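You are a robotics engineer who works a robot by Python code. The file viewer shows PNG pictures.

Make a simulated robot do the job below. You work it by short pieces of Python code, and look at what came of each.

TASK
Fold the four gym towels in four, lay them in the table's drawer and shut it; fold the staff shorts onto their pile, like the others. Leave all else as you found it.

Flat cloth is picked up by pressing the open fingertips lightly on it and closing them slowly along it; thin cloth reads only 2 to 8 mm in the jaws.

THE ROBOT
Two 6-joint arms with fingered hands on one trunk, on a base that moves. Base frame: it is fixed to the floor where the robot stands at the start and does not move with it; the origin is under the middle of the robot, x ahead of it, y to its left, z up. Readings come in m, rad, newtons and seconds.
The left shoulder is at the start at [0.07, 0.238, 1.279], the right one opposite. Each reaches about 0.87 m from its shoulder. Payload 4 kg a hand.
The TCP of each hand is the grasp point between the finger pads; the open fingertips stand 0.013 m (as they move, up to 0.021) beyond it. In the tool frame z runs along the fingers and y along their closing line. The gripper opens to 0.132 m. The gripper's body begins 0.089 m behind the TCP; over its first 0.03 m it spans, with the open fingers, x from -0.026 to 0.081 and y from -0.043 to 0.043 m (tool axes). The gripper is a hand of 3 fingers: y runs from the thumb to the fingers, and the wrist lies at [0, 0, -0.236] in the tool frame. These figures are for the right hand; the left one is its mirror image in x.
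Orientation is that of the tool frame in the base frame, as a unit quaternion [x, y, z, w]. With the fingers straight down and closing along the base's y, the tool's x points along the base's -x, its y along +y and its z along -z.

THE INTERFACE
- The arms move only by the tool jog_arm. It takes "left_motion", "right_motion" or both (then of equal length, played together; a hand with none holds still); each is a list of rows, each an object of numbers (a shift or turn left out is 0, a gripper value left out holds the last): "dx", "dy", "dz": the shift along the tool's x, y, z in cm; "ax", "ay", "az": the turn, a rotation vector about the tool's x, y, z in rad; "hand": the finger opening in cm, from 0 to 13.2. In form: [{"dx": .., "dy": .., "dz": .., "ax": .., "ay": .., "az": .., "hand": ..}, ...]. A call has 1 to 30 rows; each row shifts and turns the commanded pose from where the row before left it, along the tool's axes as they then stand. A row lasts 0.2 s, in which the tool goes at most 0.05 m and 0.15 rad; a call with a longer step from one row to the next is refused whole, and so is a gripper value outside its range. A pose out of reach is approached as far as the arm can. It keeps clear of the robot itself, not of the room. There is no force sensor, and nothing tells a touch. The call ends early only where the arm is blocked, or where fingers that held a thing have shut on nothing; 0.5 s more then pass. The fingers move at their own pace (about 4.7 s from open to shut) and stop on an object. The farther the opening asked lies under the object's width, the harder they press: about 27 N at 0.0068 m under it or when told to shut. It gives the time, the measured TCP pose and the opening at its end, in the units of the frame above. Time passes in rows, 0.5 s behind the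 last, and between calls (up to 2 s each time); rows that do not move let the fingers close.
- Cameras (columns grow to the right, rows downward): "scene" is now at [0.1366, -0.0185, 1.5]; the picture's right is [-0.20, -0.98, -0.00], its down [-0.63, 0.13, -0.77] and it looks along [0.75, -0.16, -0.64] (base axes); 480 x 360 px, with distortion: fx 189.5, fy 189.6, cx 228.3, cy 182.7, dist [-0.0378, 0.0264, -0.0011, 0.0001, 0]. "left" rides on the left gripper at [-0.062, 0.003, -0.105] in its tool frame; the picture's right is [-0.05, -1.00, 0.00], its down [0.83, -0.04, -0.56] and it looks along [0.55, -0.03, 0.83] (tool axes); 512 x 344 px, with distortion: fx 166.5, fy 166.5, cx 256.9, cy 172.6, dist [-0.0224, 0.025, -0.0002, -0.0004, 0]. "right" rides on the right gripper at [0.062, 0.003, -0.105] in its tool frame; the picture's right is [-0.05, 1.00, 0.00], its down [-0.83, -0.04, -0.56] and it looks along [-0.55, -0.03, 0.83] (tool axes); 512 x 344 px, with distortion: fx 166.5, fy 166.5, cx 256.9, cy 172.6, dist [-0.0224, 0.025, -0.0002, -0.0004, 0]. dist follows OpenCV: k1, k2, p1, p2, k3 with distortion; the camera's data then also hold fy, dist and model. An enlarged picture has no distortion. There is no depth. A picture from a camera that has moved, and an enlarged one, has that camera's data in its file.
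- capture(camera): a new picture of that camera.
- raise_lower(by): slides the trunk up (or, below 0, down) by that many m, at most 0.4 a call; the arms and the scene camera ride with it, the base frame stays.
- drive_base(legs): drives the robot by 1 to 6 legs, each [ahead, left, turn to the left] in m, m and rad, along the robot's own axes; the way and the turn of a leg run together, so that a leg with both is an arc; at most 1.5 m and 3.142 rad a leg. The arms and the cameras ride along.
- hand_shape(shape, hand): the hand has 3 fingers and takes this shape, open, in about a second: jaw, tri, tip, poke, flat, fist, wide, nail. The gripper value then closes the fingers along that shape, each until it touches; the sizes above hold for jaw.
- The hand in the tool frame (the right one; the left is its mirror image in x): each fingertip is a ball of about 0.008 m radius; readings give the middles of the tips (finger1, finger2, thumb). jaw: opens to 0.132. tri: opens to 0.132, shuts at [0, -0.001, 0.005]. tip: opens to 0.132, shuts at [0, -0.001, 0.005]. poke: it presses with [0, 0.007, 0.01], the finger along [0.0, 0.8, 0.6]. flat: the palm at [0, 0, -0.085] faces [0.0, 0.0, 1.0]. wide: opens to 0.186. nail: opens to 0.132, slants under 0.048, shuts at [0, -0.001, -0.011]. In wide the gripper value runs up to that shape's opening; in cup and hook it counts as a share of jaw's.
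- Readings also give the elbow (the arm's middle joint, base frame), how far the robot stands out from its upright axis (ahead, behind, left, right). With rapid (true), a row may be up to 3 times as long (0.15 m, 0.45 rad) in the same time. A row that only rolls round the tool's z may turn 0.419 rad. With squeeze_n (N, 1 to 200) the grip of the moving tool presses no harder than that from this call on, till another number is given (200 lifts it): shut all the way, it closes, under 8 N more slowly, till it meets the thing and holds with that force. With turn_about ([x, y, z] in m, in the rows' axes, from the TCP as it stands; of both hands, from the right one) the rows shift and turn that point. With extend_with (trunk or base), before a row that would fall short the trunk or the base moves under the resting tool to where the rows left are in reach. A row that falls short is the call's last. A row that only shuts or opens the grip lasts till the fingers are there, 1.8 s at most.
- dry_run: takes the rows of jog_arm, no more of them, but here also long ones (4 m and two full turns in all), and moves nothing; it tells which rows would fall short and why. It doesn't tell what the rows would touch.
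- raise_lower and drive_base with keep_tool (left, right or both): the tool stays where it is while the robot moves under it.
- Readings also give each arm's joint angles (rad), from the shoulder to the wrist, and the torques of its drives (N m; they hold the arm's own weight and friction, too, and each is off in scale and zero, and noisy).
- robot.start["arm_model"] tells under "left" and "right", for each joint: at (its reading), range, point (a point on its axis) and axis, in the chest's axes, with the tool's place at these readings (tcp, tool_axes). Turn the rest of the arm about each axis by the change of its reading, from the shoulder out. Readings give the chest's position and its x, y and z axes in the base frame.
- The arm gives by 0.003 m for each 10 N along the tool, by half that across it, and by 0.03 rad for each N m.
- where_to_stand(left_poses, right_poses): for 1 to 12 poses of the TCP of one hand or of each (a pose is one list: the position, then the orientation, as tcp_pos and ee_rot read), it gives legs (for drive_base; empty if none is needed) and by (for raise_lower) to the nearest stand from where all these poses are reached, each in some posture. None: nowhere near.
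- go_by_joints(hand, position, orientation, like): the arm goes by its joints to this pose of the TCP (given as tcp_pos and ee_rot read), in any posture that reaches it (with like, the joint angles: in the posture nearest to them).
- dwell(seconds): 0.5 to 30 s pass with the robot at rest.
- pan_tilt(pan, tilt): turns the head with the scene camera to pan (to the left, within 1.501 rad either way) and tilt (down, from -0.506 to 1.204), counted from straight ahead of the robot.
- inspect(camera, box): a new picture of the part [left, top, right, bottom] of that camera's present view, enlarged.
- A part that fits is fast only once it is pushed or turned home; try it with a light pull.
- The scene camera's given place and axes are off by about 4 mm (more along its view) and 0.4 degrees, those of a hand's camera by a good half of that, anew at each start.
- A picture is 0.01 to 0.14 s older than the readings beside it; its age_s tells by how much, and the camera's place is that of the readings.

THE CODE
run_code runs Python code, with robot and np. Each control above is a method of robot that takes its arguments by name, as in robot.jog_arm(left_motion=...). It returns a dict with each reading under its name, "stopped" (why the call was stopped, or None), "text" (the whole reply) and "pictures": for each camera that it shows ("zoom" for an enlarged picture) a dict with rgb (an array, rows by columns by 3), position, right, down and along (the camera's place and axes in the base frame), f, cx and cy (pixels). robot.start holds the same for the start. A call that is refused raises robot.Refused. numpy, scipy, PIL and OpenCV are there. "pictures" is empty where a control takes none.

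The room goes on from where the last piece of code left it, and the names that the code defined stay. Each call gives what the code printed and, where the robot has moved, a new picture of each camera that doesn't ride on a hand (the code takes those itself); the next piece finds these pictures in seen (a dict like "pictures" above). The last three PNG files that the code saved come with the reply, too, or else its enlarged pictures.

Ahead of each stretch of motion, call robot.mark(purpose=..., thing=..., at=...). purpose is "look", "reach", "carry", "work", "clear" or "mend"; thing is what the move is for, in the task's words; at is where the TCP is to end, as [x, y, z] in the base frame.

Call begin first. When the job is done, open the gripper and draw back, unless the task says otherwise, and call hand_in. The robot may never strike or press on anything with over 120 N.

Request:
begin()

```text
The code runs in /workdir/runs/start0.
clock: 0.0
left_tcp_pos: [0.4324, 0.237, 0.8273]
left_ee_rot: [0.0, 1.0, 0.0, 0.0]
left_gripper_width: 0.132
left_shape: jaw
left_fingertips: [[-0.0122, 0.0742, 0.0048], [0.0123, 0.0739, 0.0057], [-0.0003, -0.0747, 0.0041]]
left_joint angles: [0.098, 0.0, 0.0, 1.895, 0.0, -1.991, 1.571]
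left_joint torques: [7.25, -0.21, 0.12, 5.8, 0.06, -0.02, 0.0]
left_elbow: [0.131, 0.238, 0.962]
right_tcp_pos: [0.3284, -0.344, 0.8279]
right_ee_rot: [-0.001, 1.0, 0.001, -0.001]
right_gripper_width: 0.132
right_shape: jaw
right_fingertips: [[0.0121, 0.0744, 0.0052], [-0.0123, 0.074, 0.005], [-0.0005, -0.0752, 0.0038]]
right_joint angles: [-0.293, 0.684, 0.0, 2.168, 0.663, -1.751, -1.203]
right_joint torques: [3.58, 6.57, -0.28, 4.4, 0.07, 0.07, 0.0]
right_elbow: [0.027, -0.44, 1.032]
trunk travel left (down, up): [-0.724, 0.216]
robot x, y, heading: [0.0016, -0.002, 0.001]
stands out: [0.52, 0.24, 0.32, 0.52]
chest position: [0.0019, -0.0008, 1.2782]
chest axes: [[1.0, 0.0, -0.0015], [0.0, 1.0, 0.0006], [0.0015, -0.0006, 1.0]]
head pan, tilt: [-0.206, 0.695]
at 0 s; pictures: scene
```

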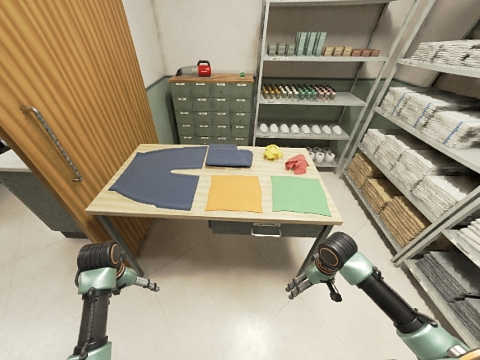

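```python
import json
print(robot.start.keys())
print(robot.start['arm_model'])
p=robot.start['pictures']['scene']
print({k:v for k,v in p.items() if k!='rgb'})
r=robot.inspect(camera='scene',box=[70,120,230,240])
r=robot.inspect(camera='scene',box=[190,125,350,245])
r=robot.inspect(camera='scene',box=[195,130,275,190])
print(r['text'])
```

```text
dict_keys(['stopped', 'text', 'clock', 'left_tcp_pos', 'left_ee_rot', 'left_gripper_width', 'left_shape', 'left_fingertips', 'left_joint angles', 'left_joint torques', 'left_elbow', 'right_tcp_pos', 'right_ee_rot', 'right_gripper_width', 'right_shape', 'right_fingertips', 'right_joint angles', 'right_joint torques', 'right_elbow', 'trunk travel left (down, up)', 'robot x, y, heading', 'stands out', 'chest position', 'chest axes', 'head pan, tilt', 'pictures', 'arm_model'])
{'left': {'at': [0.09739, -0.00017, 0.0, 1.89613, 0.00035, -1.99229, 1.57115], 'range': [[-1.15192, 2.96706], [-0.40143, 2.56563], [0.0, 0.0], [0.03491, 2.51327], [-2.86234, 2.86234], [-2.00713, 2.00713], [-3.00197, 3.00197]], 'point': [[0.0681, 0.1687, 0.0004], [0.0681, 0.2385, 0.0004], [0.0776, 0.2384, -0.0953], [0.1295, 0.2382, -0.3156], [0.2338, 0.2382, -0.3014], [0.4293, 0.2383, -0.2131], [0.4294, 0.2382, -0.2681]], 'axis': [[0.0, -1.0, 0.0006], [0.9951, 0.0001, 0.0987], [0.0, 0.0, 0.0], [0.0, -1.0, 0.0008], [-0.9114, -0.0003, -0.4115], [-0.0001, -1.0, 0.001], [-0.0026, 0.001, 1.0]], 'slides': [False, False, False, False, False, False, False], 'tcp': [0.4299, 0.2381, -0.4494], 'tool_axes': [[-1.0, -0.0002, -0.0026], [-0.0002, 1.0, -0.001], [0.0026, -0.001, -1.0]]}, 'right': {'at': [-0.29234, 0.68434, 0.0, 2.16822, 0.66375, -1.75004, -1.20218], 'range': [[-1.15192, 2.96706], [-0.40143, 2.56563], [0.0, 0.0], [0.03491, 2.51327], [-2.86234, 2.86234], [-2.00713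, 2.00713], [-3.00197, 3.00197]], 'point': [[0.0681, -0.1671, 0.0006], [0.0681, -0.2369, 0.0007], [0.0467, -0.2977, -0.0707], [0.0255, -0.4397, -0.2457], [0.1287, -0.4194, -0.2507], [0.3254, -0.3431, -0.212], [0.3255, -0.3431, -0.267]], 'axis': [[0.0, -1.0, 0.0006], [-0.958, 0.0002, 0.2868], [0.0, 0.0, 0.0], [0.1813, -0.7744, 0.6061], [0.9171, 0.3557, 0.1801], [0.3616, -0.9323, 0.0002], [0.0019, 0.0006, -1.0]], 'slides': [False, False, False, False, False, False, False], 'tcp': [0.3259, -0.343, -0.4484], 'tool_axes': [[-1.0, -0.0014, -0.0019], [-0.0014, 1.0, 0.0006], [0.0019, 0.0006, -1.0]]}}
{'position': array([ 0.1366, -0.0185,  1.5   ]), 'right': array([-2.048e-01, -9.788e-01, -3.000e-04]), 'down': array([-0.6282,  0.1316, -0.7668]), 'along': array([ 0.7506, -0.1568, -0.6418]), 'f': 189.5, 'cx': 228.3, 'cy': 182.7, 'fy': 189.6, 'dist': array([-0.0378,  0.0264, -0.0011,  0.0001,  0.    ]), 'model': 'radial', 'age_s': 0.019}
5.96 times; it has an f, cx and cy of its own
at 0 s; pictures: 002_zoom.png, 003_zoom.png, 004_zoom.png
```

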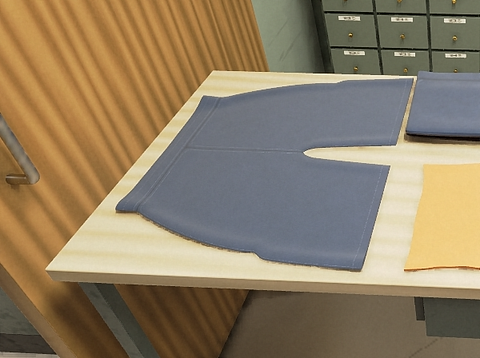

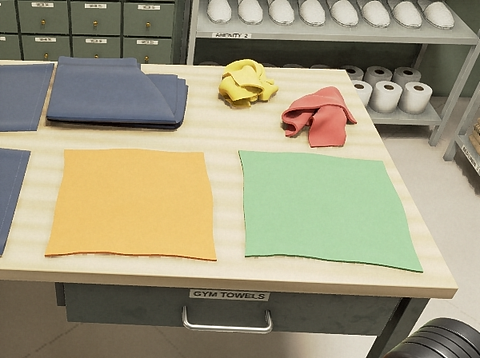

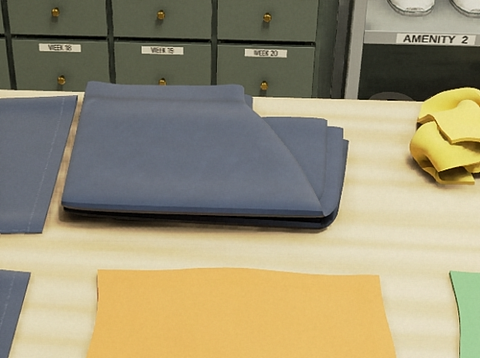

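```python
from PIL import Image
import cv2
from scipy.spatial.transform import Rotation as Rot
def save(p,name,scale=1):
    im=Image.fromarray(np.asarray(p['rgb']).astype(np.uint8))
    if scale!=1: im=im.resize((int(im.width*scale),int(im.height*scale)),Image.LANCZOS)
    im.save(name)
S0=robot.capture(camera='scene')['pictures']['scene']
L0=robot.capture(camera='left')['pictures']['left']
R0=robot.capture(camera='right')['pictures']['right']
save(S0,'s0.png',3);save(L0,'l0.png',2);save(R0,'r0.png',2)
print({k:v for k,v in L0.items() if k!='rgb'})
```

```text
{'position': array([0.4946, 0.2407, 0.9324]), 'right': array([ 5.300e-02, -9.986e-01,  3.000e-04]), 'down': array([-0.83  , -0.0439,  0.556 ]), 'along': array([-0.5553, -0.0297, -0.8311]), 'f': 166.5, 'cx': 256.9, 'cy': 172.6, 'fy': 166.5, 'dist': array([-0.0224,  0.025 , -0.0002, -0.0004,  0.    ]), 'model': 'radial', 'age_s': 0.039}
at 0 s; pictures: s0.png, l0.png, r0.png
```

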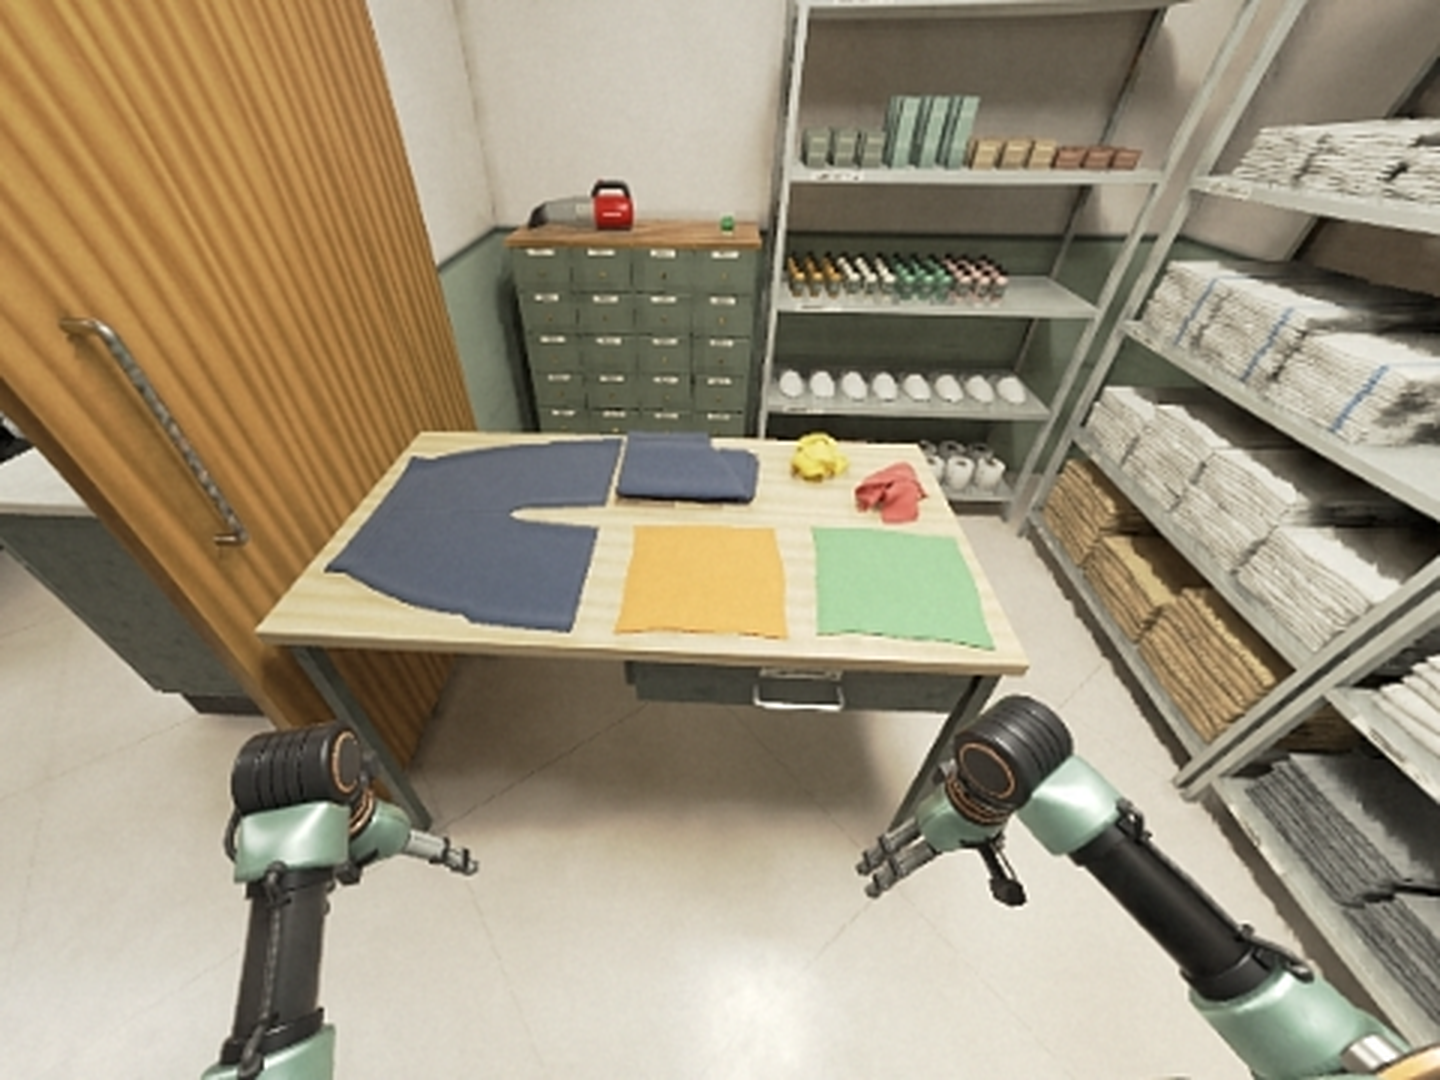

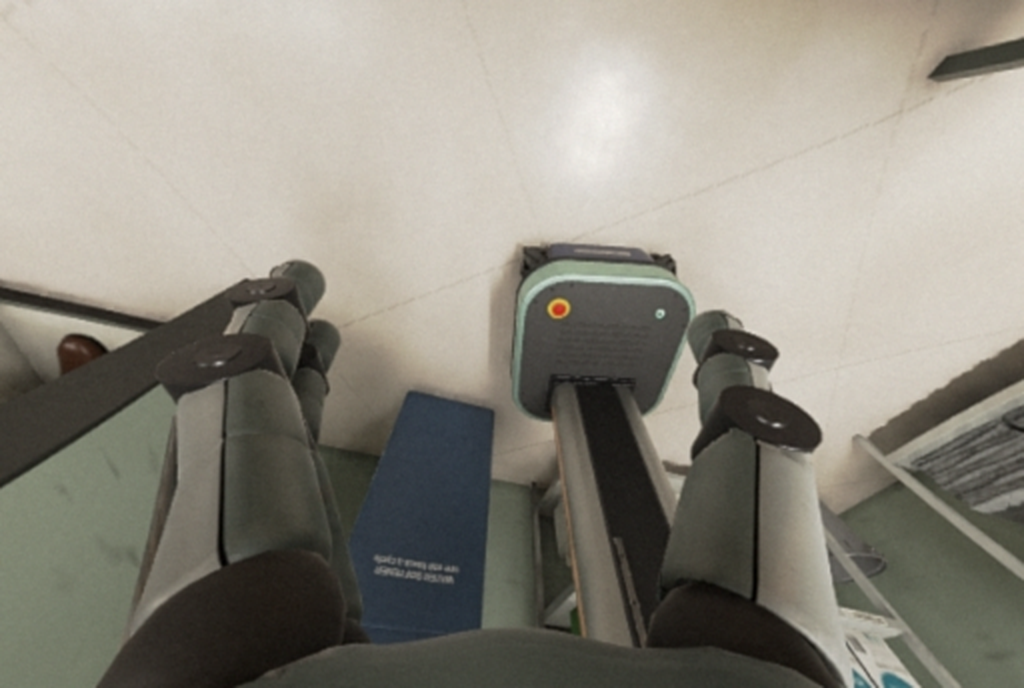

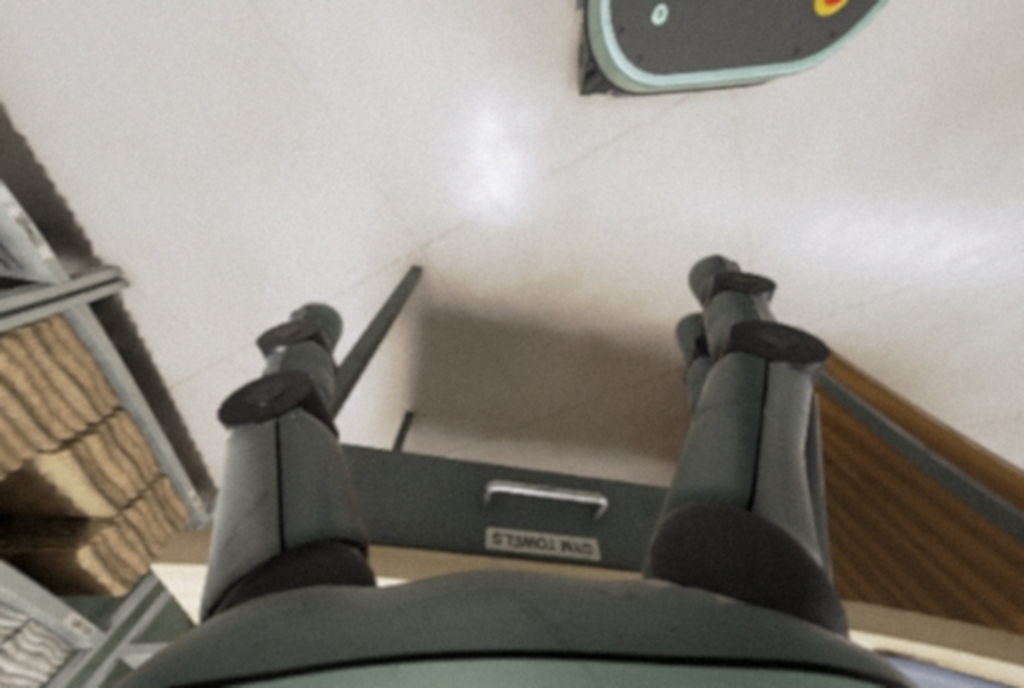

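```python
def Kof(p):
    return np.array([[p['f'],0,p['cx']],[0,p.get('fy',p['f']),p['cy']],[0,0,1.]])
def ray(p,u,v):
    d=p.get('dist')
    if d is not None and np.any(np.asarray(d)!=0):
        n=cv2.undistortPointsIter(np.array([[[u,v]]],float),Kof(p),np.asarray(d,float),None,None,(3,50,1e-9))[0,0]
    else:
        n=((u-p['cx'])/p['f'],(v-p['cy'])/p.get('fy',p['f']))
    r=n[0]*np.asarray(p['right'])+n[1]*np.asarray(p['down'])+np.asarray(p['along'])
    return np.asarray(p['position'],float),r/np.linalg.norm(r)
def onz(p,u,v,z):
    o,r=ray(p,u,v); return o+r*(z-o[2])/r[2]
def proj(p,X):
    X=np.atleast_2d(np.asarray(X,float))-np.asarray(p['position'])
    c=np.stack([X@np.asarray(p['right']),X@np.asarray(p['down']),X@np.asarray(p['along'])],1)
    x=c[:,0]/c[:,2];y=c[:,1]/c[:,2]
    d=p.get('dist')
    if d is not None:
        k1,k2,p1,p2,k3=d; r2=x*x+y*y; f=1+k1*r2+k2*r2**2+k3*r2**3
        x,y=x*f+2*p1*x*y+p2*(r2+2*x*x), y*f+p1*(r2+2*y*y)+2*p2*x*y
    return np.stack([x*p['f']+p['cx'],y*p.get('fy',p['f'])+p['cy']],1)
def tri(obs):
    A=np.zeros((3,3));b=np.zeros(3);rs=[]
    for p,u,v in obs:
        o,r=ray(p,u,v);M=np.eye(3)-np.outer(r,r);A+=M;b+=M@o;rs.append((o,M))
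    X=np.linalg.solve(A,b)
    return X,[round(float(np.linalg.norm(M@(X-o))),4) for o,M in rs]
np.set_printoptions(precision=4,suppress=True,linewidth=150)
def zoom(cam,box):
    return robot.inspect(camera=cam,box=[int(b) for b in box])['pictures']['zoom']
Za=zoom('scene',[235,195,355,255]);save(Za,'za.png',2)
Zb=zoom('right',[220,220,330,300]);save(Zb,'zb.png',2)
Zc=zoom('right',[50,250,130,320]);save(Zc,'zc.png',2)
print({k:v for k,v in Za.items() if k!='rgb'},Za['rgb'].shape,Zb['rgb'].shape,Zc['rgb'].shape)
print(tri([(S0,1029/3-.33,667/3-.33),(R0,151/2-.25,565/2-.25)]))
```

```text
{'position': array([ 0.1366, -0.0185,  1.5   ]), 'right': array([-0.2048, -0.9788, -0.0003]), 'down': array([-0.6282,  0.1316, -0.7668]), 'along': array([ 0.7506, -0.1568, -0.6418]), 'f': 746.9, 'cx': -26.4, 'cy': 10.1, 'age_s': 0.019} (358, 480, 3) (346, 512, 3) (346, 512, 3)
(array([ 0.5694, -0.6628,  0.7923]), [0.0041, 0.0041])
at 0 s; pictures: za.png, zb.png, zc.png
```

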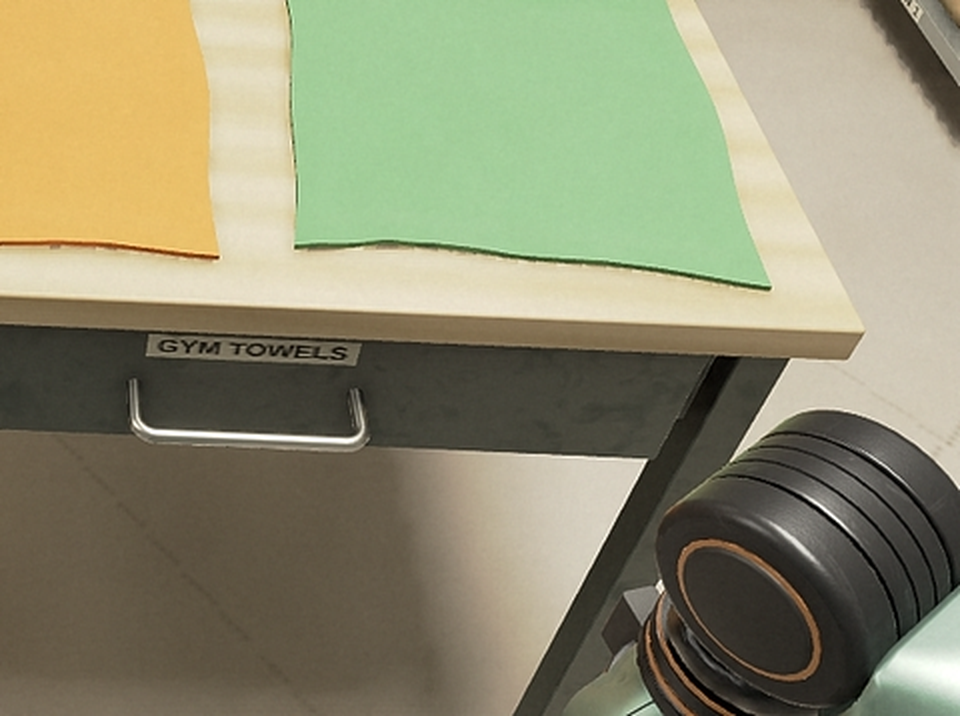

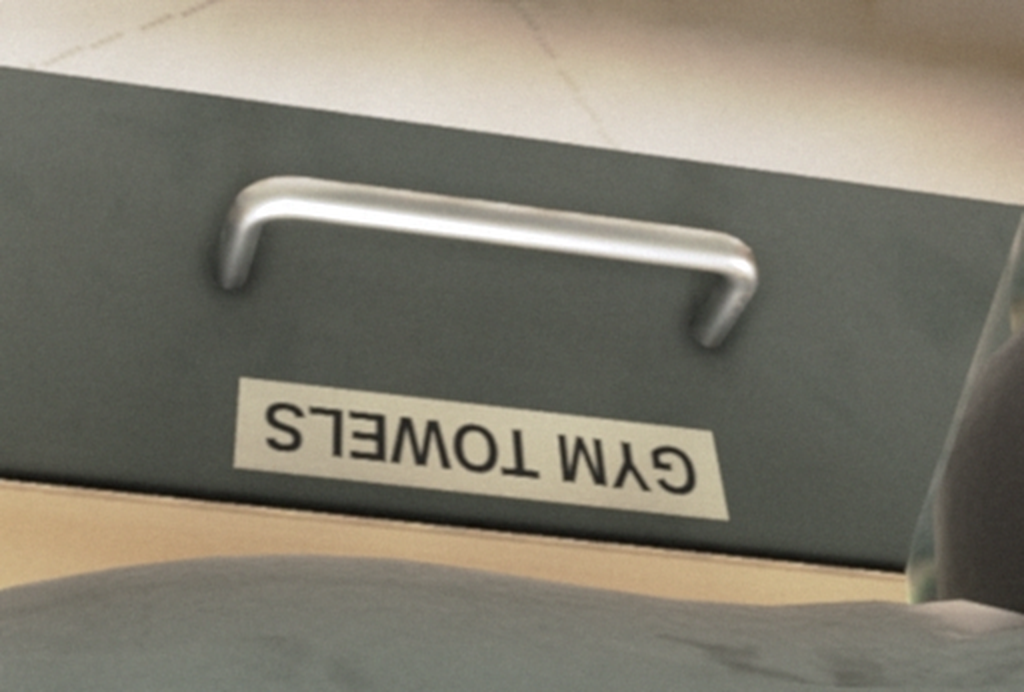

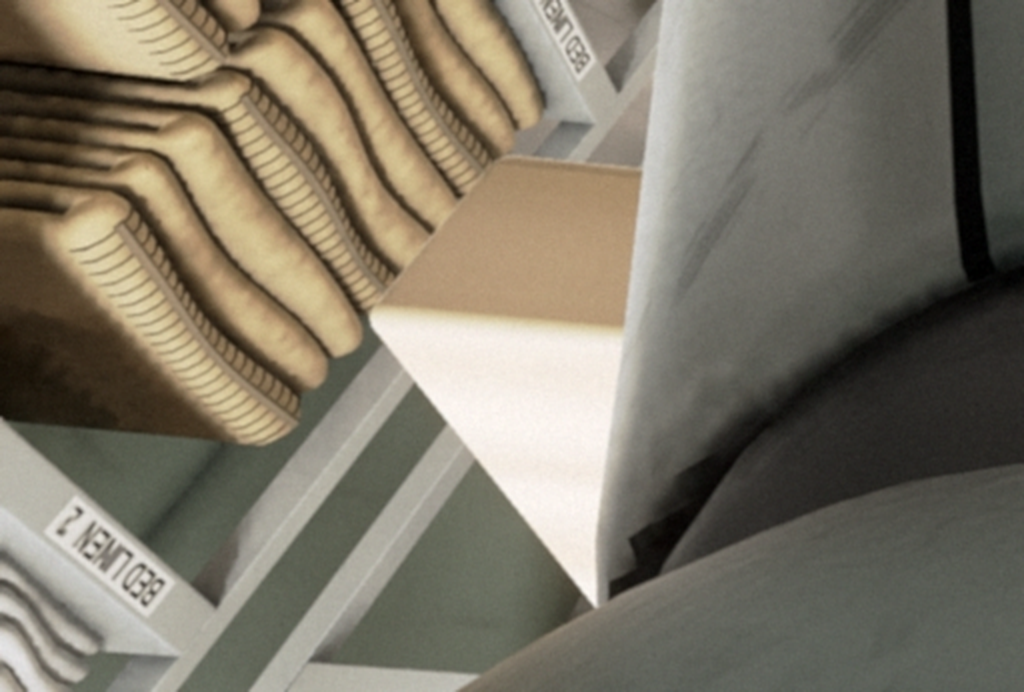

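```python
def h(u,v,s=2): return ((u+.5)/s-.5,(v+.5)/s-.5)
print('corner top',tri([(Za,*h(864,331)),(Zc,*h(371,314))]))
print('corner bot',tri([(Za,*h(848,359)),(Zc,*h(505,157))]))
print('label BL',tri([(Za,*h(146,356)),(Zb,*h(712,431))]))
print('label BR',tri([(Za,*h(358,366)),(Zb,*h(240,377))]))
print('handle L root',tri([(Za,*h(134,381)),(Zb,*h(708,338))]))
print('handle R root',tri([(Za,*h(354,391)),(Zb,*h(232,281))]))
print('handle L bend',tri([(Za,*h(143,434)),(Zb,*h(738,258))]))
print('handle R bend',tri([(Za,*h(358,441)),(Zb,*h(255,200))]))
```

```text
corner top (array([ 0.5727, -0.6677,  0.7906]), [0.0033, 0.0033])
corner bot (array([ 0.5746, -0.6698,  0.7615]), [0.0023, 0.0023])
label BL (array([ 0.6886, -0.2623,  0.7286]), [0.0, 0.0])
label BR (array([ 0.6547, -0.3917,  0.7276]), [0.0004, 0.0004])
handle L root (array([ 0.691 , -0.2574,  0.7009]), [0.0001, 0.0001])
handle R root (array([ 0.6563, -0.3955,  0.6989]), [0.001, 0.001])
handle L bend (array([ 0.6528, -0.2517,  0.699 ]), [0.0003, 0.0003])
handle R bend (array([ 0.6239, -0.3856,  0.6942]), [0.0019, 0.0019])
at 0 s; pictures: none, as the robot has not moved
```

```python
ZT=0.79
Zl=zoom('scene',[70,120,230,240])
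Zr=zoom('scene',[190,125,350,245])
print('FL',onz(Zl,46,269,ZT),'BL',onz(Zl,212,70,ZT),'FR',onz(Zr,458,289,ZT),'BR',onz(Zr,346,69,ZT))
FL=onz(Zl,46,269,ZT);BL=onz(Zl,212,70,ZT);FR=onz(Zr,458,289,ZT);BR=onz(Zr,346,69,ZT)
print(np.linalg.norm(FL-FR),np.linalg.norm(BL-BR),np.linalg.norm(FL-BL),np.linalg.norm(FR-BR))
for a,b in[(FL,FR),(BL,BR),(BL,FL),(BR,FR)]:
    d=a-b;print(np.degrees(np.arctan2(d[1],d[0])))
```

```text
FL [0.903  0.5577 0.79  ] BL [1.5773 0.3866 0.79  ] FR [ 0.5729 -0.6641  0.79  ] BR [ 1.2441 -0.8486  0.79  ]
1.265619351415083 1.279273123180638 0.6956437154312624 0.6960639308892236
74.87986303221778
74.90208641803486
-14.23902449880724
-15.36347998865673
at 0 s; pictures: 011_zoom.png, 012_zoom.png
```

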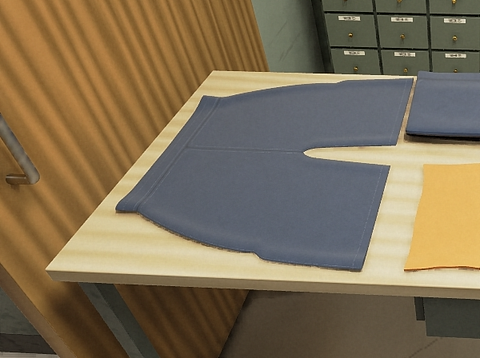

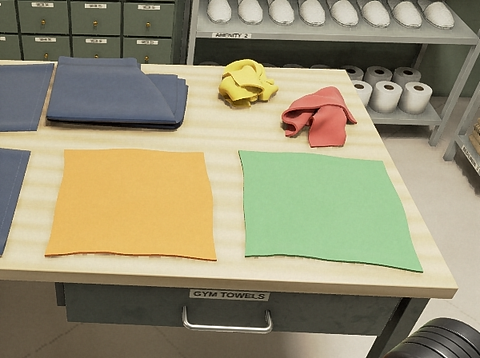

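```python
TH=np.radians(-15.1)
O=(FL+FR)/2;O[2]=0
RT=Rot.from_euler('z',TH).as_matrix()
def B(t):  # table -> base
    return O+RT@np.asarray(t,float)
def T(b):
    return RT.T@(np.asarray(b,float)-O)
from PIL import ImageDraw
def topview(pics,name,xr=(-0.1,0.75),yr=(-0.7,0.7),z=None,res=0.001,grid=0.1):
    if z is None: z=ZT
    if isinstance(pics,dict): pics=[pics]
    xs=np.arange(xr[1],xr[0],-res);ys=np.arange(yr[1],yr[0],-res)
    Y,X=np.meshgrid(ys,xs)
    P=np.stack([X.ravel(),Y.ravel(),np.full(X.size,z)],1)@RT.T+O
    out=np.zeros(X.shape+(3,),np.uint8)
    for p in pics:
        uv=proj(p,P).astype(np.float32)
        front=((P-np.asarray(p['position']))@np.asarray(p['along'])>0.01).reshape(X.shape)
        mu=uv[:,0].reshape(X.shape);mv=uv[:,1].reshape(X.shape)
        rgb=np.asarray(p['rgb']).astype(np.uint8)
        im=cv2.remap(rgb,mu,mv,cv2.INTER_CUBIC)
        ok=(mu>=0)&(mv>=0)&(mu<=rgb.shape[1]-1)&(mv<=rgb.shape[0]-1)&front
        out[ok]=im[ok]
    im=Image.fromarray(out);d=ImageDraw.Draw(im,'RGBA')
    if grid:
        for x in np.arange(np.ceil(xr[0]/grid-1e-6)*grid,xr[1]+1e-6,grid):
            r=(xr[1]-x)/res;d.line([(0,r),(im.width,r)],fill=(0,0,0,70));d.text((2,r-11),'%.2f'%x,fill=(255,0,0,255))
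        for y in np.arange(np.ceil(yr[0]/grid-1e-6)*grid,yr[1]+1e-6,grid):
            c=(yr[1]-y)/res;d.line([(c,0),(c,im.height)],fill=(0,0,0,70));d.text((c+2,2),'%.2f'%y,fill=(255,0,0,255))
    im.save(name);return out
Zs=[zoom('scene',b) for b in ([80,135,160,195],[80,170,160,230],[140,135,220,195],[140,170,220,230],[195,135,275,195],[195,170,275,230],[265,135,345,195],[265,170,345,230])]
_=topview([S0,Zl,Zr]+Zs,'top0.png')
print(O,T([0,0,0]),T([0.6528,-0.2517,0.699]),T([0.6239,-0.3856,0.6942]),T([0.691,-0.2574,0.7]),T([0.6563,-0.3955,0.7]))
```

```text
[ 0.738  -0.0532  0.    ] [-0.7263 -0.1408  0.    ] [-0.0305 -0.2138  0.699 ] [-0.0235 -0.3506  0.6942] [ 0.0079 -0.2093  0.7   ] [ 0.0103 -0.3517  0.7   ]
at 0 s; pictures: top0.png
```

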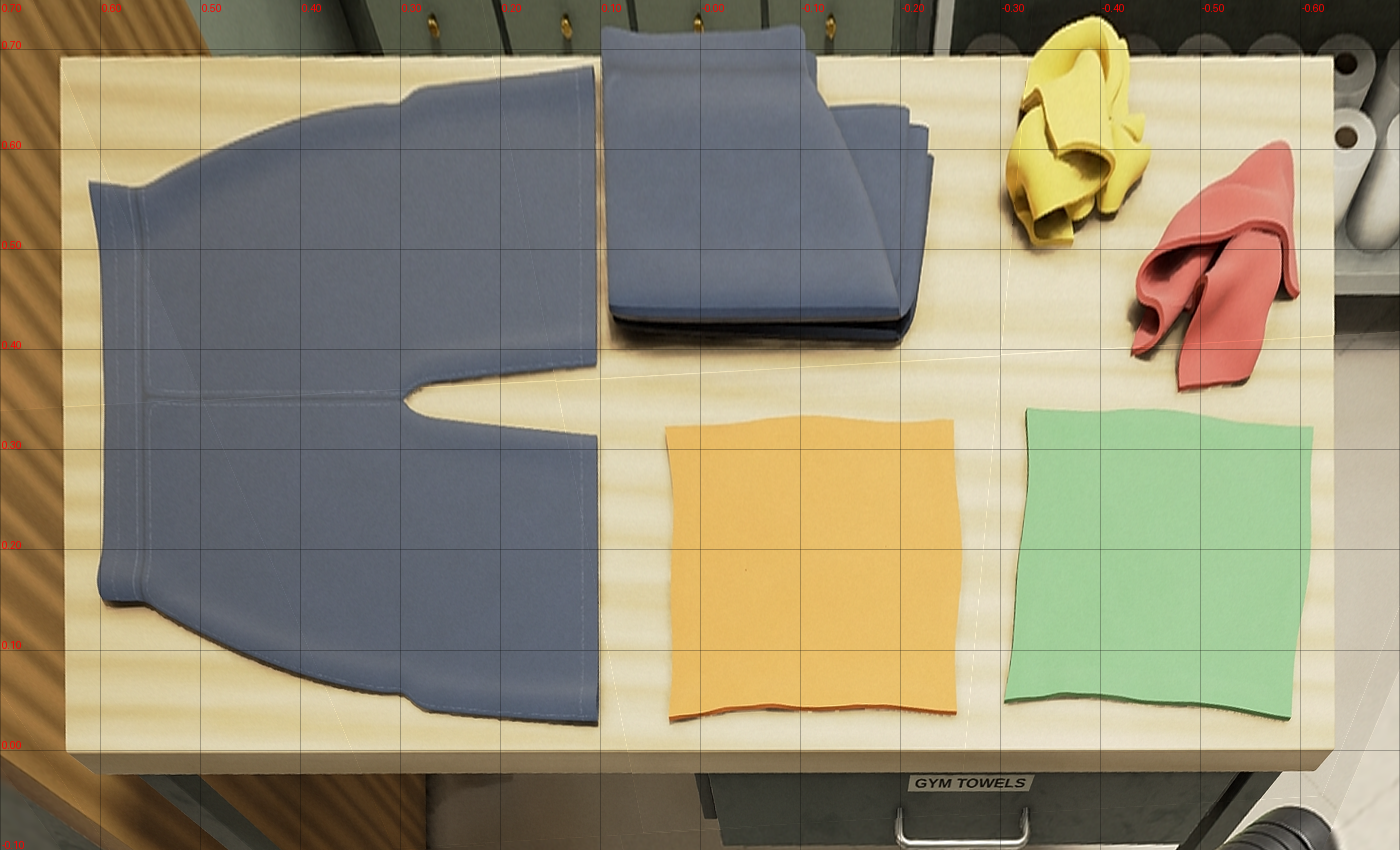

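```python
import time
from scipy.optimize import least_squares
AM=robot.start['arm_model']
def rotv(a,t):
    a=np.asarray(a,float);n=np.linalg.norm(a)
    if n<1e-9: return np.eye(3)
    a=a/n;K=np.array([[0,-a[2],a[1]],[a[2],0,-a[0]],[-a[1],a[0],0]])
    return np.eye(3)+np.sin(t)*K+(1-np.cos(t))*K@K
def fk(side,q,pts=False):
    m=AM[side];R=np.eye(3);t=np.zeros(3);P=[]
    for i in range(7):
        p=np.array(m['point'][i]);P.append(R@p+t)
        Ri=rotv(m['axis'][i],q[i]-m['at'][i])
        t=R@(p-Ri@p)+t;R=R@Ri
    pos=R@np.array(m['tcp'])+t;Rt=R@np.array(m['tool_axes']).T
    return (pos,Rt,P) if pts else (pos,Rt)
IDX=[0,1,3,4,5,6]
def ik(side,pos,R,q0):
    m=AM[side];rg=np.array(m['range'])[IDX]
    def full(x):
        q=np.zeros(7);q[IDX]=x;return q
    def f(x):
        p,Rt=fk(side,full(x));return np.r_[p-pos,0.3*Rot.from_matrix(Rt@R.T).as_rotvec()]
    x0=np.clip(np.asarray(q0)[IDX],rg[:,0]+1e-4,rg[:,1]-1e-4)
    s=least_squares(f,x0,bounds=(rg[:,0],rg[:,1]),xtol=1e-7,ftol=1e-9,max_nfev=60)
    return full(s.x),np.linalg.norm(s.fun),np.min(np.minimum(s.x-rg[:,0],rg[:,1]-s.x))
st=robot.start
for s in('left','right'):
    print(fk(s,st[s+'_joint angles'])[0]+st['chest position'],st[s+'_tcp_pos'])
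# reach map with vertical tool (chest frame)
Rd=np.diag([-1.,1,-1])
for dz in(-0.55,-0.48,-0.40,-0.33):
    print('tcp z rel chest',dz)
    for x in(0.2,0.3,0.4,0.5,0.55,0.6,0.65):
        row=''
        for y in np.arange(0.05,-0.55,-0.05):
            q,e,mg=ik('right',np.array([x,y,dz]),Rd,[0.3,0,0,1.5,0,-1.7,-1.57])
            row+=' %5.2f'%mg if e<0.002 else '   -  '
        print(x,row)
Z1=zoom('scene',[200,135,260,175]);save(Z1,'z1.png',2)
Z2=zoom('scene',[255,135,315,180]);save(Z2,'z2.png',2)
Z3=zoom('scene',[100,170,180,225]);save(Z3,'z3.png',2)
```

```text
[0.4322 0.2375 0.8287] [0.4324, 0.237, 0.8273]
[ 0.3273 -0.344   0.8295] [0.3284, -0.344, 0.8279]
tcp z rel chest -0.55
0.2    -     -     -     -     -    0.17  0.31  0.33  0.38  0.31  0.20  0.00   -  
0.3    -     -     -     -    0.00  0.23  0.36  0.40  0.49  0.61  0.71  0.69  0.71
0.4    -     -     -     -    0.12  0.28  0.32  0.34  0.39  0.45  0.52  0.59  0.64
0.5    -     -    0.00  0.09  0.20  0.31  0.39  0.40  0.43  0.47  0.52  0.58  0.65
0.55    -     -    0.06  0.14  0.23  0.33  0.43  0.48  0.51  0.55  0.62  0.43   -  
0.6    -     -     -    0.18  0.25  0.34  0.42  0.51  0.52  0.15   -     -     -  
0.65    -     -     -     -     -     -     -     -     -     -     -     -     -  
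tcp z rel chest -0.48
0.2    -     -     -     -     -    0.03  0.08  0.11  0.16   -     -     -     -  
0.3    -     -     -     -     -    0.16  0.13  0.22  0.36  0.44  0.53   -     -  
0.4    -     -     -     -    0.05  0.11  0.10  0.14  0.21  0.31  0.40  0.49  0.54
0.5    -     -     -    0.04  0.16  0.17  0.17  0.19  0.22  0.27  0.33  0.38  0.45
0.55    -     -    0.01  0.10  0.20  0.25  0.24  0.26  0.29  0.33  0.38  0.45  0.56
0.6    -    0.00  0.07  0.15  0.24  0.33  0.36  0.37  0.40  0.45  0.53   -     -  
0.65    -     -     -     -    0.26  0.34  0.42  0.39  0.15   -     -     -     -  
tcp z rel chest -0.4
0.2    -     -     -     -     -     -     -     -     -     -     -     -     -  
0.3    -     -     -     -     -     -     -    0.04  0.18   -     -     -     -  
0.4    -     -     -     -     -     -     -     -    0.03  0.18  0.33  0.45  0.52
0.5    -     -     -     -     -     -     -     -    0.00  0.07  0.13  0.20  0.26
0.55    -     -     -    0.06  0.05  0.02  0.02  0.03  0.06  0.11  0.17  0.23  0.31
0.6    -     -    0.03  0.12  0.15  0.13  0.12  0.14  0.17  0.21  0.27  0.36  0.19
0.65    -     -    0.09  0.17  0.25  0.29  0.29  0.30  0.34  0.41  0.15   -     -  
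tcp z rel chest -0.33
0.2    -     -     -     -     -     -     -     -     -     -     -     -     -  
0.3    -     -     -     -     -     -     -    0.00   -     -     -     -     -  
0.4    -     -     -     -     -     -     -     -     -    0.09  0.31  0.54  0.71
0.5    -     -     -     -     -     -     -     -     -     -     -    0.04  0.10
0.55    -     -     -     -     -     -     -     -     -     -    0.00  0.06  0.13
0.6    -     -    0.01  0.01   -     -     -     -     -    0.04  0.09  0.17  0.29
0.65    -    0.01  0.07  0.15  0.13  0.11  0.10  0.12  0.15  0.21  0.30   -     -
at 0 s; pictures: z1.png, z2.png, z3.png
```

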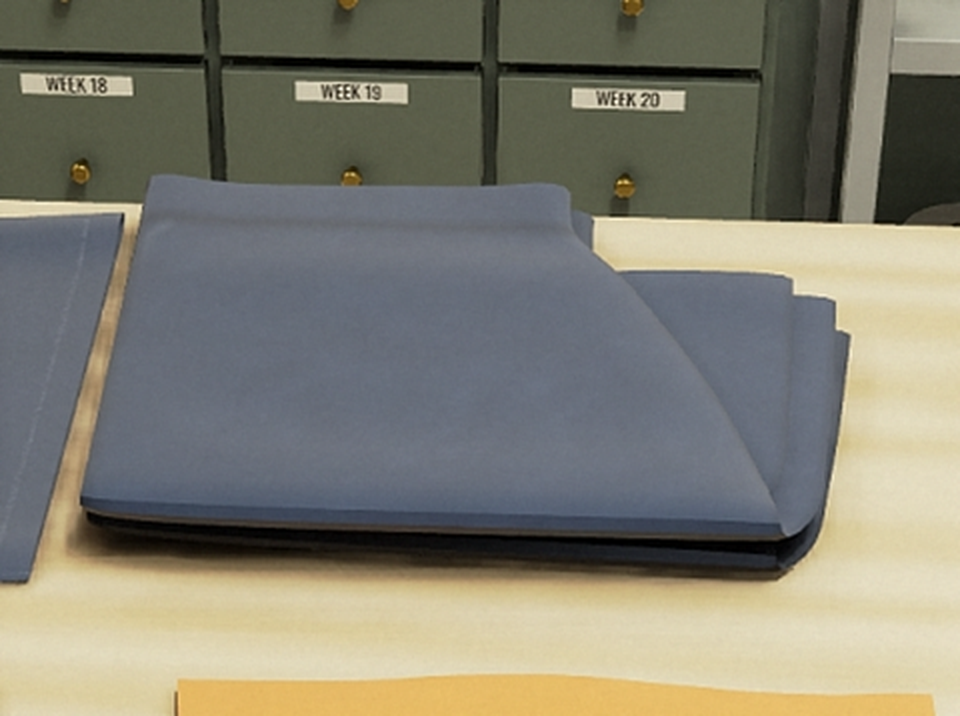

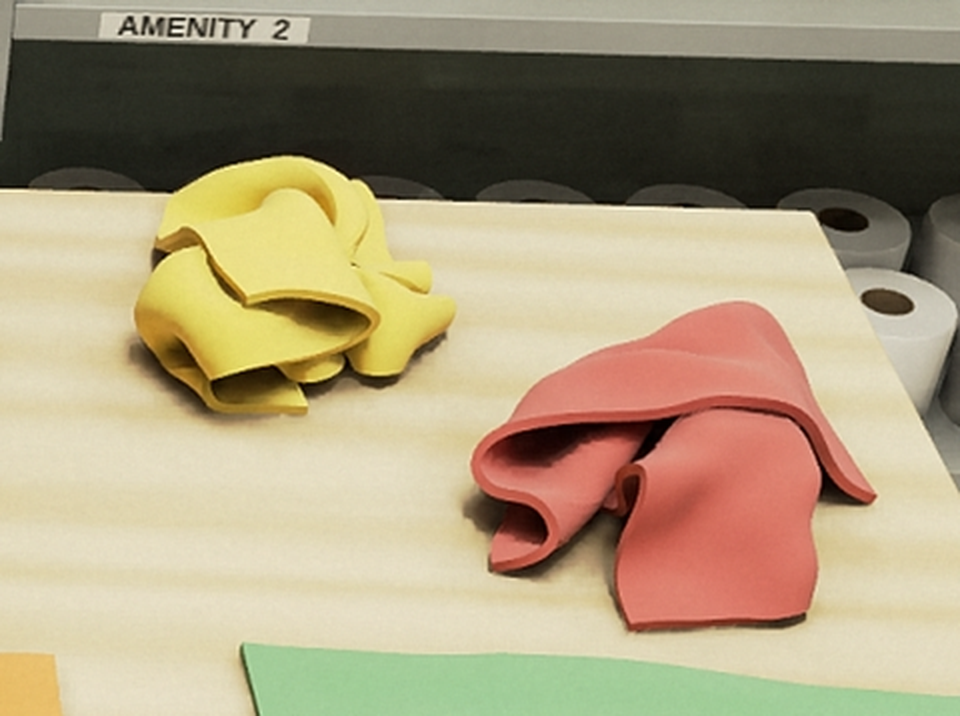

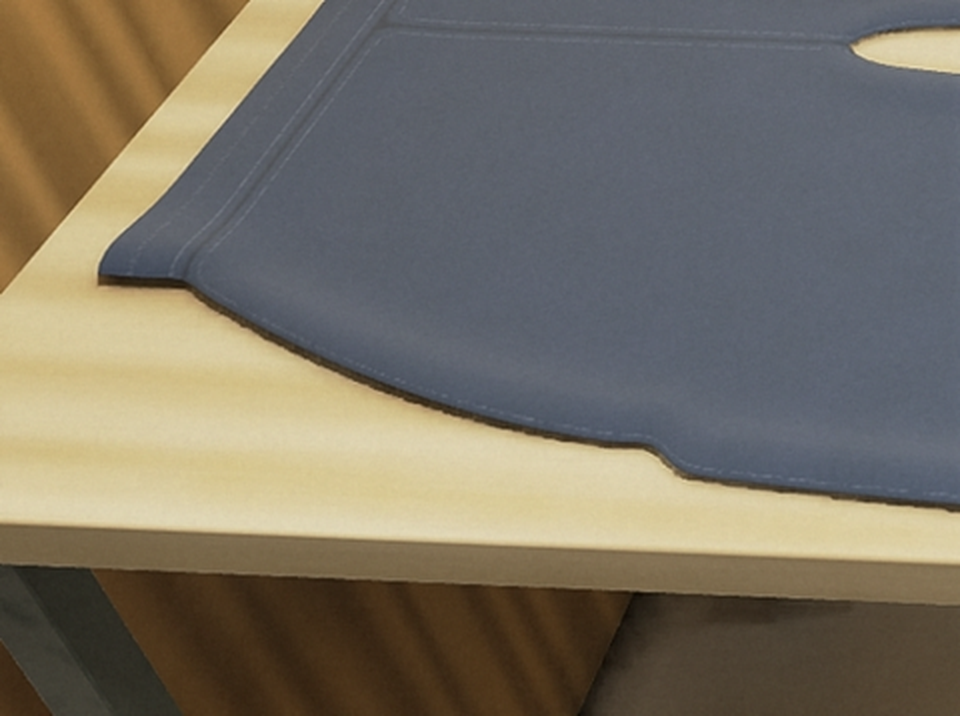

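```python
for z in(0.2,0.25,0.3,0.35):
    print(z,[onz(L0,*h(u,v),z)[:2] for u,v in[(514,360),(694,315),(600,277),(552,380),(634,382),(535,420)]])
print([onz(L0,*h(u,v),0)[:2] for u,v in[(524,246),(676,255)]], [onz(R0,*h(u,v),0)[:2] for u,v in[(583,92)]])
for z in(0.2,0.25,0.3,0.35):
    print(z,[onz(R0,*h(u,v),z)[:2] for u,v in[(603,30),(700,78),(560/1+270,3)]])
print(tri([(L0,*h(559,309)),(R0,*h(830,2))]),tri([(L0,*h(660,314)),(R0,*h(660,14))]))
Z1=zoom('left',[230,110,400,344]);save(Z1,'z1.png',2)
print('legs',T(onz(R0,*h(417,268),0)),T(onz(R0,*h(410,412),0)),T(onz(S0,*h(420,826,3),0)))
print('shelf',T(onz(S0,*h(1180,790,3),0)),T(onz(S0,*h(1015,530,3),0)),'partition',T(onz(S0,*h(405,765,3),0)),T(onz(S0,*h(455,660,3),0)))
```

```text
0.2 [array([-0.0416,  0.2129]), array([ 0.1213, -0.2301]), array([0.2081, 0.0253]), array([-0.1063,  0.1012]), array([-0.1016, -0.1345]), array([-0.2695,  0.1353])]
0.25 [array([-0.005 ,  0.2148]), array([ 0.1468, -0.198 ]), array([0.2277, 0.04  ]), array([-0.0653,  0.1107]), array([-0.0609, -0.1089]), array([-0.2173,  0.1425])]
0.3 [array([0.0316, 0.2167]), array([ 0.1723, -0.1659]), array([0.2472, 0.0547]), array([-0.0243,  0.1203]), array([-0.0202, -0.0833]), array([-0.1652,  0.1497])]
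0.35 [array([0.0682, 0.2186]), array([ 0.1978, -0.1337]), array([0.2668, 0.0694]), array([0.0168, 0.1298]), array([ 0.0205, -0.0577]), array([-0.113 ,  0.1569])]
[array([0.2098, 0.198 ]), array([ 0.2079, -0.2383])] [array([ 0.2121, -0.1836])]
0.2 [array([ 0.147 , -0.1908]), array([ 0.2163, -0.0181]), array([0.1474, 0.15  ])]
0.25 [array([ 0.1552, -0.2011]), array([ 0.2197, -0.0402]), array([0.1555, 0.1164])]
0.3 [array([ 0.1633, -0.2114]), array([ 0.2231, -0.0623]), array([0.1636, 0.0828])]
0.35 [array([ 0.1714, -0.2217]), array([ 0.2265, -0.0844]), array([0.1717, 0.0493])]
(array([0.1505, 0.118 , 0.2508]), [0.0045, 0.0045]) (array([ 0.1437, -0.1188,  0.2477]), [0.0002, 0.0002])
legs [ 0.0191 -0.6035  0.    ] [ 0.6126 -0.5989  0.    ] [0.0307 0.6109 0.    ]
shelf [ 0.2444 -1.4357  0.    ] [ 1.4074 -1.433   0.    ] partition [0.196  0.7247 0.    ] [0.5766 0.72   0.    ]
at 0 s; pictures: z1.png
```

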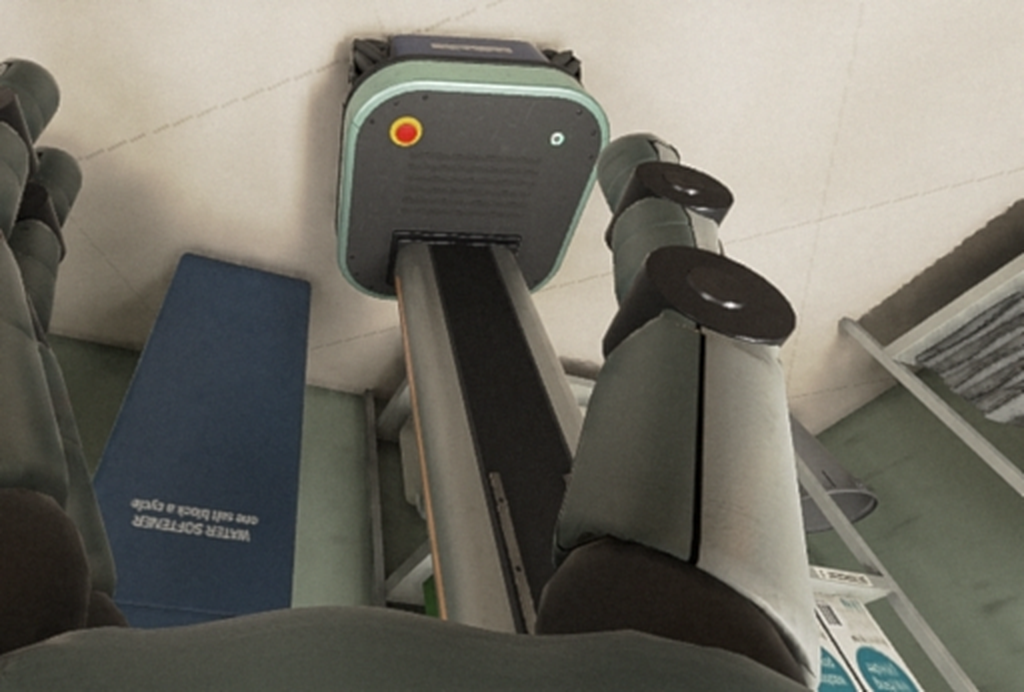

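```python
from scipy.spatial.transform import Slerp
from scipy.interpolate import PchipInterpolator
ST=dict(robot.start)
CMD={}
def upd(r):
    for k,v in r.items():
        if k not in('pictures','text'): ST[k]=v
    if r.get('stopped'): print('STOPPED:',r['stopped'])
    return r
def meas(s):
    return T(ST[s+'_tcp_pos']),RT.T@Rot.from_quat(ST[s+'_ee_rot']).as_matrix()
def sync(*ss):
    for s in ss or('left','right'):
        p,R=meas(s);CMD[s]=[p,R,CMD[s][2] if s in CMD else 13.2]
sync()
def basepose():
    x,y,a=ST['robot x, y, heading'];return np.r_[T([x,y,0])[:2],a-TH]
def ori(yaw=0,pitch=0,roll=0):
    """table frame. yaw0: fingers (tool y) toward +X, tool down. pitch>0: tool z leans to +X; roll>0: tool z leans to +Y. degrees"""
    R0_=np.array([[0,1,0],[1,0,0],[0,0,-1.]]).T
    return Rot.from_euler('y',-pitch,degrees=True).as_matrix()@Rot.from_euler('x',roll,degrees=True).as_matrix()@Rot.from_euler('z',yaw,degrees=True).as_matrix()@R0_
def chest(base=None,cz=None):
    if base is None:
        C=RT.T@np.array(ST['chest axes']).T;c=T(ST['chest position'])
    else:
        C=Rot.from_euler('z',base[2]).as_matrix();c=np.array([base[0],base[1],ST['chest position'][2]])
    if cz is not None: c=np.r_[c[:2],cz]
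    return c,C
def chk(s,poses,base=None,cz=None,q0=None,every=1,quiet=False):
    c,C=chest(base,cz);q=np.array(ST[s+'_joint angles'] if q0 is None else q0);we=0;wm=9;md=0
    for i,P in enumerate(poses):
        qn,e,mg=ik(s,C.T@(P[0]-c),C.T@P[1],q)
        if i>0: md=max(md,np.abs(qn-q).max())
        q=qn;we=max(we,e);wm=min(wm,mg)
        if not quiet and(i%every==0 or i==len(poses)-1 or e>0.002): print(s[0],i,np.round(P[0],3),np.round(q[IDX],2),'err %.3f mg %.2f'%(e,mg))
    return round(we,4),round(wm,2),round(md,2),q
def path(start,wps,v=0.04,w=0.12,n=None,ease=True):
    """smooth path through waypoints (p,R,hand); None keeps the last"""
    K=[list(start)]
    for wp in wps:
        wp=list(wp)+[None]*(3-len(wp))
        K.append([np.asarray(wp[0],float) if wp[0] is not None else K[-1][0],wp[1] if wp[1] is not None else K[-1][1],wp[2] if wp[2] is not None else K[-1][2]])
    ds=[max(np.linalg.norm(b[0]-a[0])/v,Rot.from_matrix(a[1].T@b[1]).magnitude()/w,1e-3) for a,b in zip(K,K[1:])]
    s=np.r_[0,np.cumsum(ds)]
    fp=PchipInterpolator(s,np.array([k[0] for k in K]));sl=Slerp(s,Rot.from_matrix([k[1] for k in K]))
    N=n or max(1,int(np.ceil(s[-1]*(1.18 if ease else 1))))
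    while True:
        u=np.arange(1,N+1)/N
        if ease:
            a=0.15;vm=1/(1-a)
            u=np.where(u<a,vm*u*u/(2*a),np.where(u>1-a,1-vm*(1-u)**2/(2*a),vm*(u-a/2)))
        ss=np.clip(u*s[-1],0,s[-1])
        out=[[fp(x),sl(x).as_matrix(),float(np.interp(x,s,[k[2] for k in K]))] for x in ss]
        pr=[K[0]]+out
        if n or all(np.linalg.norm(b[0]-a[0])<0.049 and Rot.from_matrix(a[1].T@b[1]).magnitude()<0.147 for a,b in zip(pr,pr[1:])): return out
        N+=1
def rows_of(start,P):
    rows=[];p,R=start[0],start[1];hl=start[2]
    for q in P:
        d=R.T@(q[0]-p)*100;a=Rot.from_matrix(R.T@q[1]).as_rotvec()
        row=dict(dx=float(d[0]),dy=float(d[1]),dz=float(d[2]),ax=float(a[0]),ay=float(a[1]),az=float(a[2]))
        if abs(q[2]-hl)>1e-6: row['hand']=float(q[2]);hl=q[2]
        rows.append(row);p,R=q[0],q[1]
    return rows
def report(ss=('left','right')):
    for s in ss:
        p,R=meas(s)
        print(s,'pos',p,'err mm',np.round((p-CMD[s][0])*1000,1),'rot',np.round(Rot.from_matrix(R@CMD[s][1].T).as_rotvec(),3),'w',ST[s+'_gripper_width'],'q',np.round(np.array(ST[s+'_joint angles'])[IDX],2))
    print('base',basepose(),'chest z',ST['chest position'][2],'t',ST['clock'])
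def play(L=None,R=None,rep=True,**kw):
    P={s:x for s,x in(('left',L),('right',R)) if x is not None}
    n=max(len(x) for x in P.values())
    for s in P: P[s]=list(P[s])+[P[s][-1]]*(n-len(P[s]))
    k=int(np.ceil(n/30));m=int(np.ceil(n/k))
    for i in range(0,n,m):
        a={s+'_motion':rows_of(CMD[s],P[s][i:i+m]) for s in P}
        r=upd(robot.jog_arm(**a,**kw))
        for s in P: CMD[s]=list(P[s][min(i+m,n)-1])
        if r.get('stopped'): print(r['text'][:600]);break
    if rep: report(tuple(P))
    return r
def both(wl,wr,**kw):
    n=kw.pop('n',None) or max(len(path(CMD['left'],wl,**kw)),len(path(CMD['right'],wr,**kw)))
    return path(CMD['left'],wl,n=n,**kw),path(CMD['right'],wr,n=n,**kw)
def dry(L=None,R=None):
    a={s+'_motion':rows_of(CMD[s],x[:30]) for s,x in(('left',L),('right',R)) if x is not None}
    print(robot.dry_run(**a)['text'][:900])
def leg_to(X,Y,a=0):
    b=basepose();da=a-b[2]
    d=Rot.from_euler('z',-b[2]).as_matrix()[:2,:2]@(np.array([X,Y])-b[:2])
    if abs(da)>1e-4:
        V=np.array([[np.sin(da),-(1-np.cos(da))],[1-np.cos(da),np.sin(da)]])/da;d=np.linalg.solve(V,d)
    return [float(d[0]),float(d[1]),float(da)]
def drive(X,Y,a=0,**kw):
    r=upd(robot.drive_base(legs=[leg_to(X,Y,a)],**kw));sync();print('base',basepose());return r
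def mark(purpose,thing,t): robot.mark(purpose=purpose,thing=thing,at=[float(x) for x in B(t)])
print(basepose(),leg_to(-0.62,-0.113))
for bx in(-0.62,-0.56):
  for pit in(45,50):
    print(bx,pit);chk('right',[(np.array([x,-0.281,0.698]),ori(0,pit)) for x in np.linspace(-0.028,-0.31,5)],base=(bx,-0.113,0))
```

```text
[-0.7243 -0.1423  0.2645] [0.1075494766118032, 0.015381620954283885, -0.26454471705114374]
-0.62 45
r 0 [-0.028 -0.281  0.698] [ 0.08 -0.15  1.25 -0.22 -0.56  0.09] err 0.000 mg 0.25
r 1 [-0.098 -0.281  0.698] [-0.14 -0.19  1.49 -0.21 -0.57  0.03] err 0.000 mg 0.22
r 2 [-0.169 -0.281  0.698] [-0.36 -0.22  1.67 -0.18 -0.52 -0.04] err 0.000 mg 0.18
r 3 [-0.239 -0.281  0.698] [-0.57 -0.25  1.79 -0.13 -0.44 -0.13] err 0.000 mg 0.15
r 4 [-0.31  -0.281  0.698] [-0.77 -0.27  1.87 -0.02 -0.32 -0.26] err 0.000 mg 0.13
-0.62 50
r 0 [-0.028 -0.281  0.698] [ 0.06 -0.15  1.23 -0.26 -0.42  0.12] err 0.000 mg 0.25
r 1 [-0.098 -0.281  0.698] [-0.17 -0.18  1.47 -0.22 -0.43  0.05] err 0.000 mg 0.22
r 2 [-0.169 -0.281  0.698] [-0.38 -0.21  1.63 -0.18 -0.38 -0.04] err 0.000 mg 0.19
r 3 [-0.239 -0.281  0.698] [-0.58 -0.24  1.75 -0.09 -0.29 -0.15] err 0.000 mg 0.16
r 4 [-0.31  -0.281  0.698] [-0.78 -0.26  1.82  0.11 -0.17 -0.37] err 0.000 mg 0.15
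-0.56 45
r 0 [-0.028 -0.281  0.698] [-0.11 -0.18  1.46 -0.21 -0.57  0.04] err 0.000 mg 0.22
r 1 [-0.098 -0.281  0.698] [-0.33 -0.21  1.64 -0.19 -0.53 -0.03] err 0.000 mg 0.19
r 2 [-0.169 -0.281  0.698] [-0.54 -0.25  1.78 -0.14 -0.45 -0.11] err 0.000 mg 0.16
r 3 [-0.239 -0.281  0.698] [-0.74 -0.27  1.86 -0.04 -0.34 -0.23] err 0.000 mg 0.13
r 4 [-0.31  -0.281  0.698] [-0.92 -0.28  1.9   0.2  -0.2  -0.47] err 0.000 mg 0.12
-0.56 50
r 0 [-0.028 -0.281  0.698] [-0.14 -0.18  1.44 -0.23 -0.43  0.06] err 0.000 mg 0.22
r 1 [-0.098 -0.281  0.698] [-0.35 -0.21  1.61 -0.19 -0.39 -0.02] err 0.000 mg 0.19
r 2 [-0.169 -0.281  0.698] [-0.55 -0.23  1.73 -0.11 -0.31 -0.13] err 0.000 mg 0.17
r 3 [-0.239 -0.281  0.698] [-0.75 -0.25  1.81  0.06 -0.19 -0.32] err 0.000 mg 0.15
r 4 [-0.31  -0.281  0.698] [-0.92 -0.26  1.83  0.9  -0.07 -1.15] err 0.000 mg 0.14
at 0 s; pictures: none, as the robot has not moved
```

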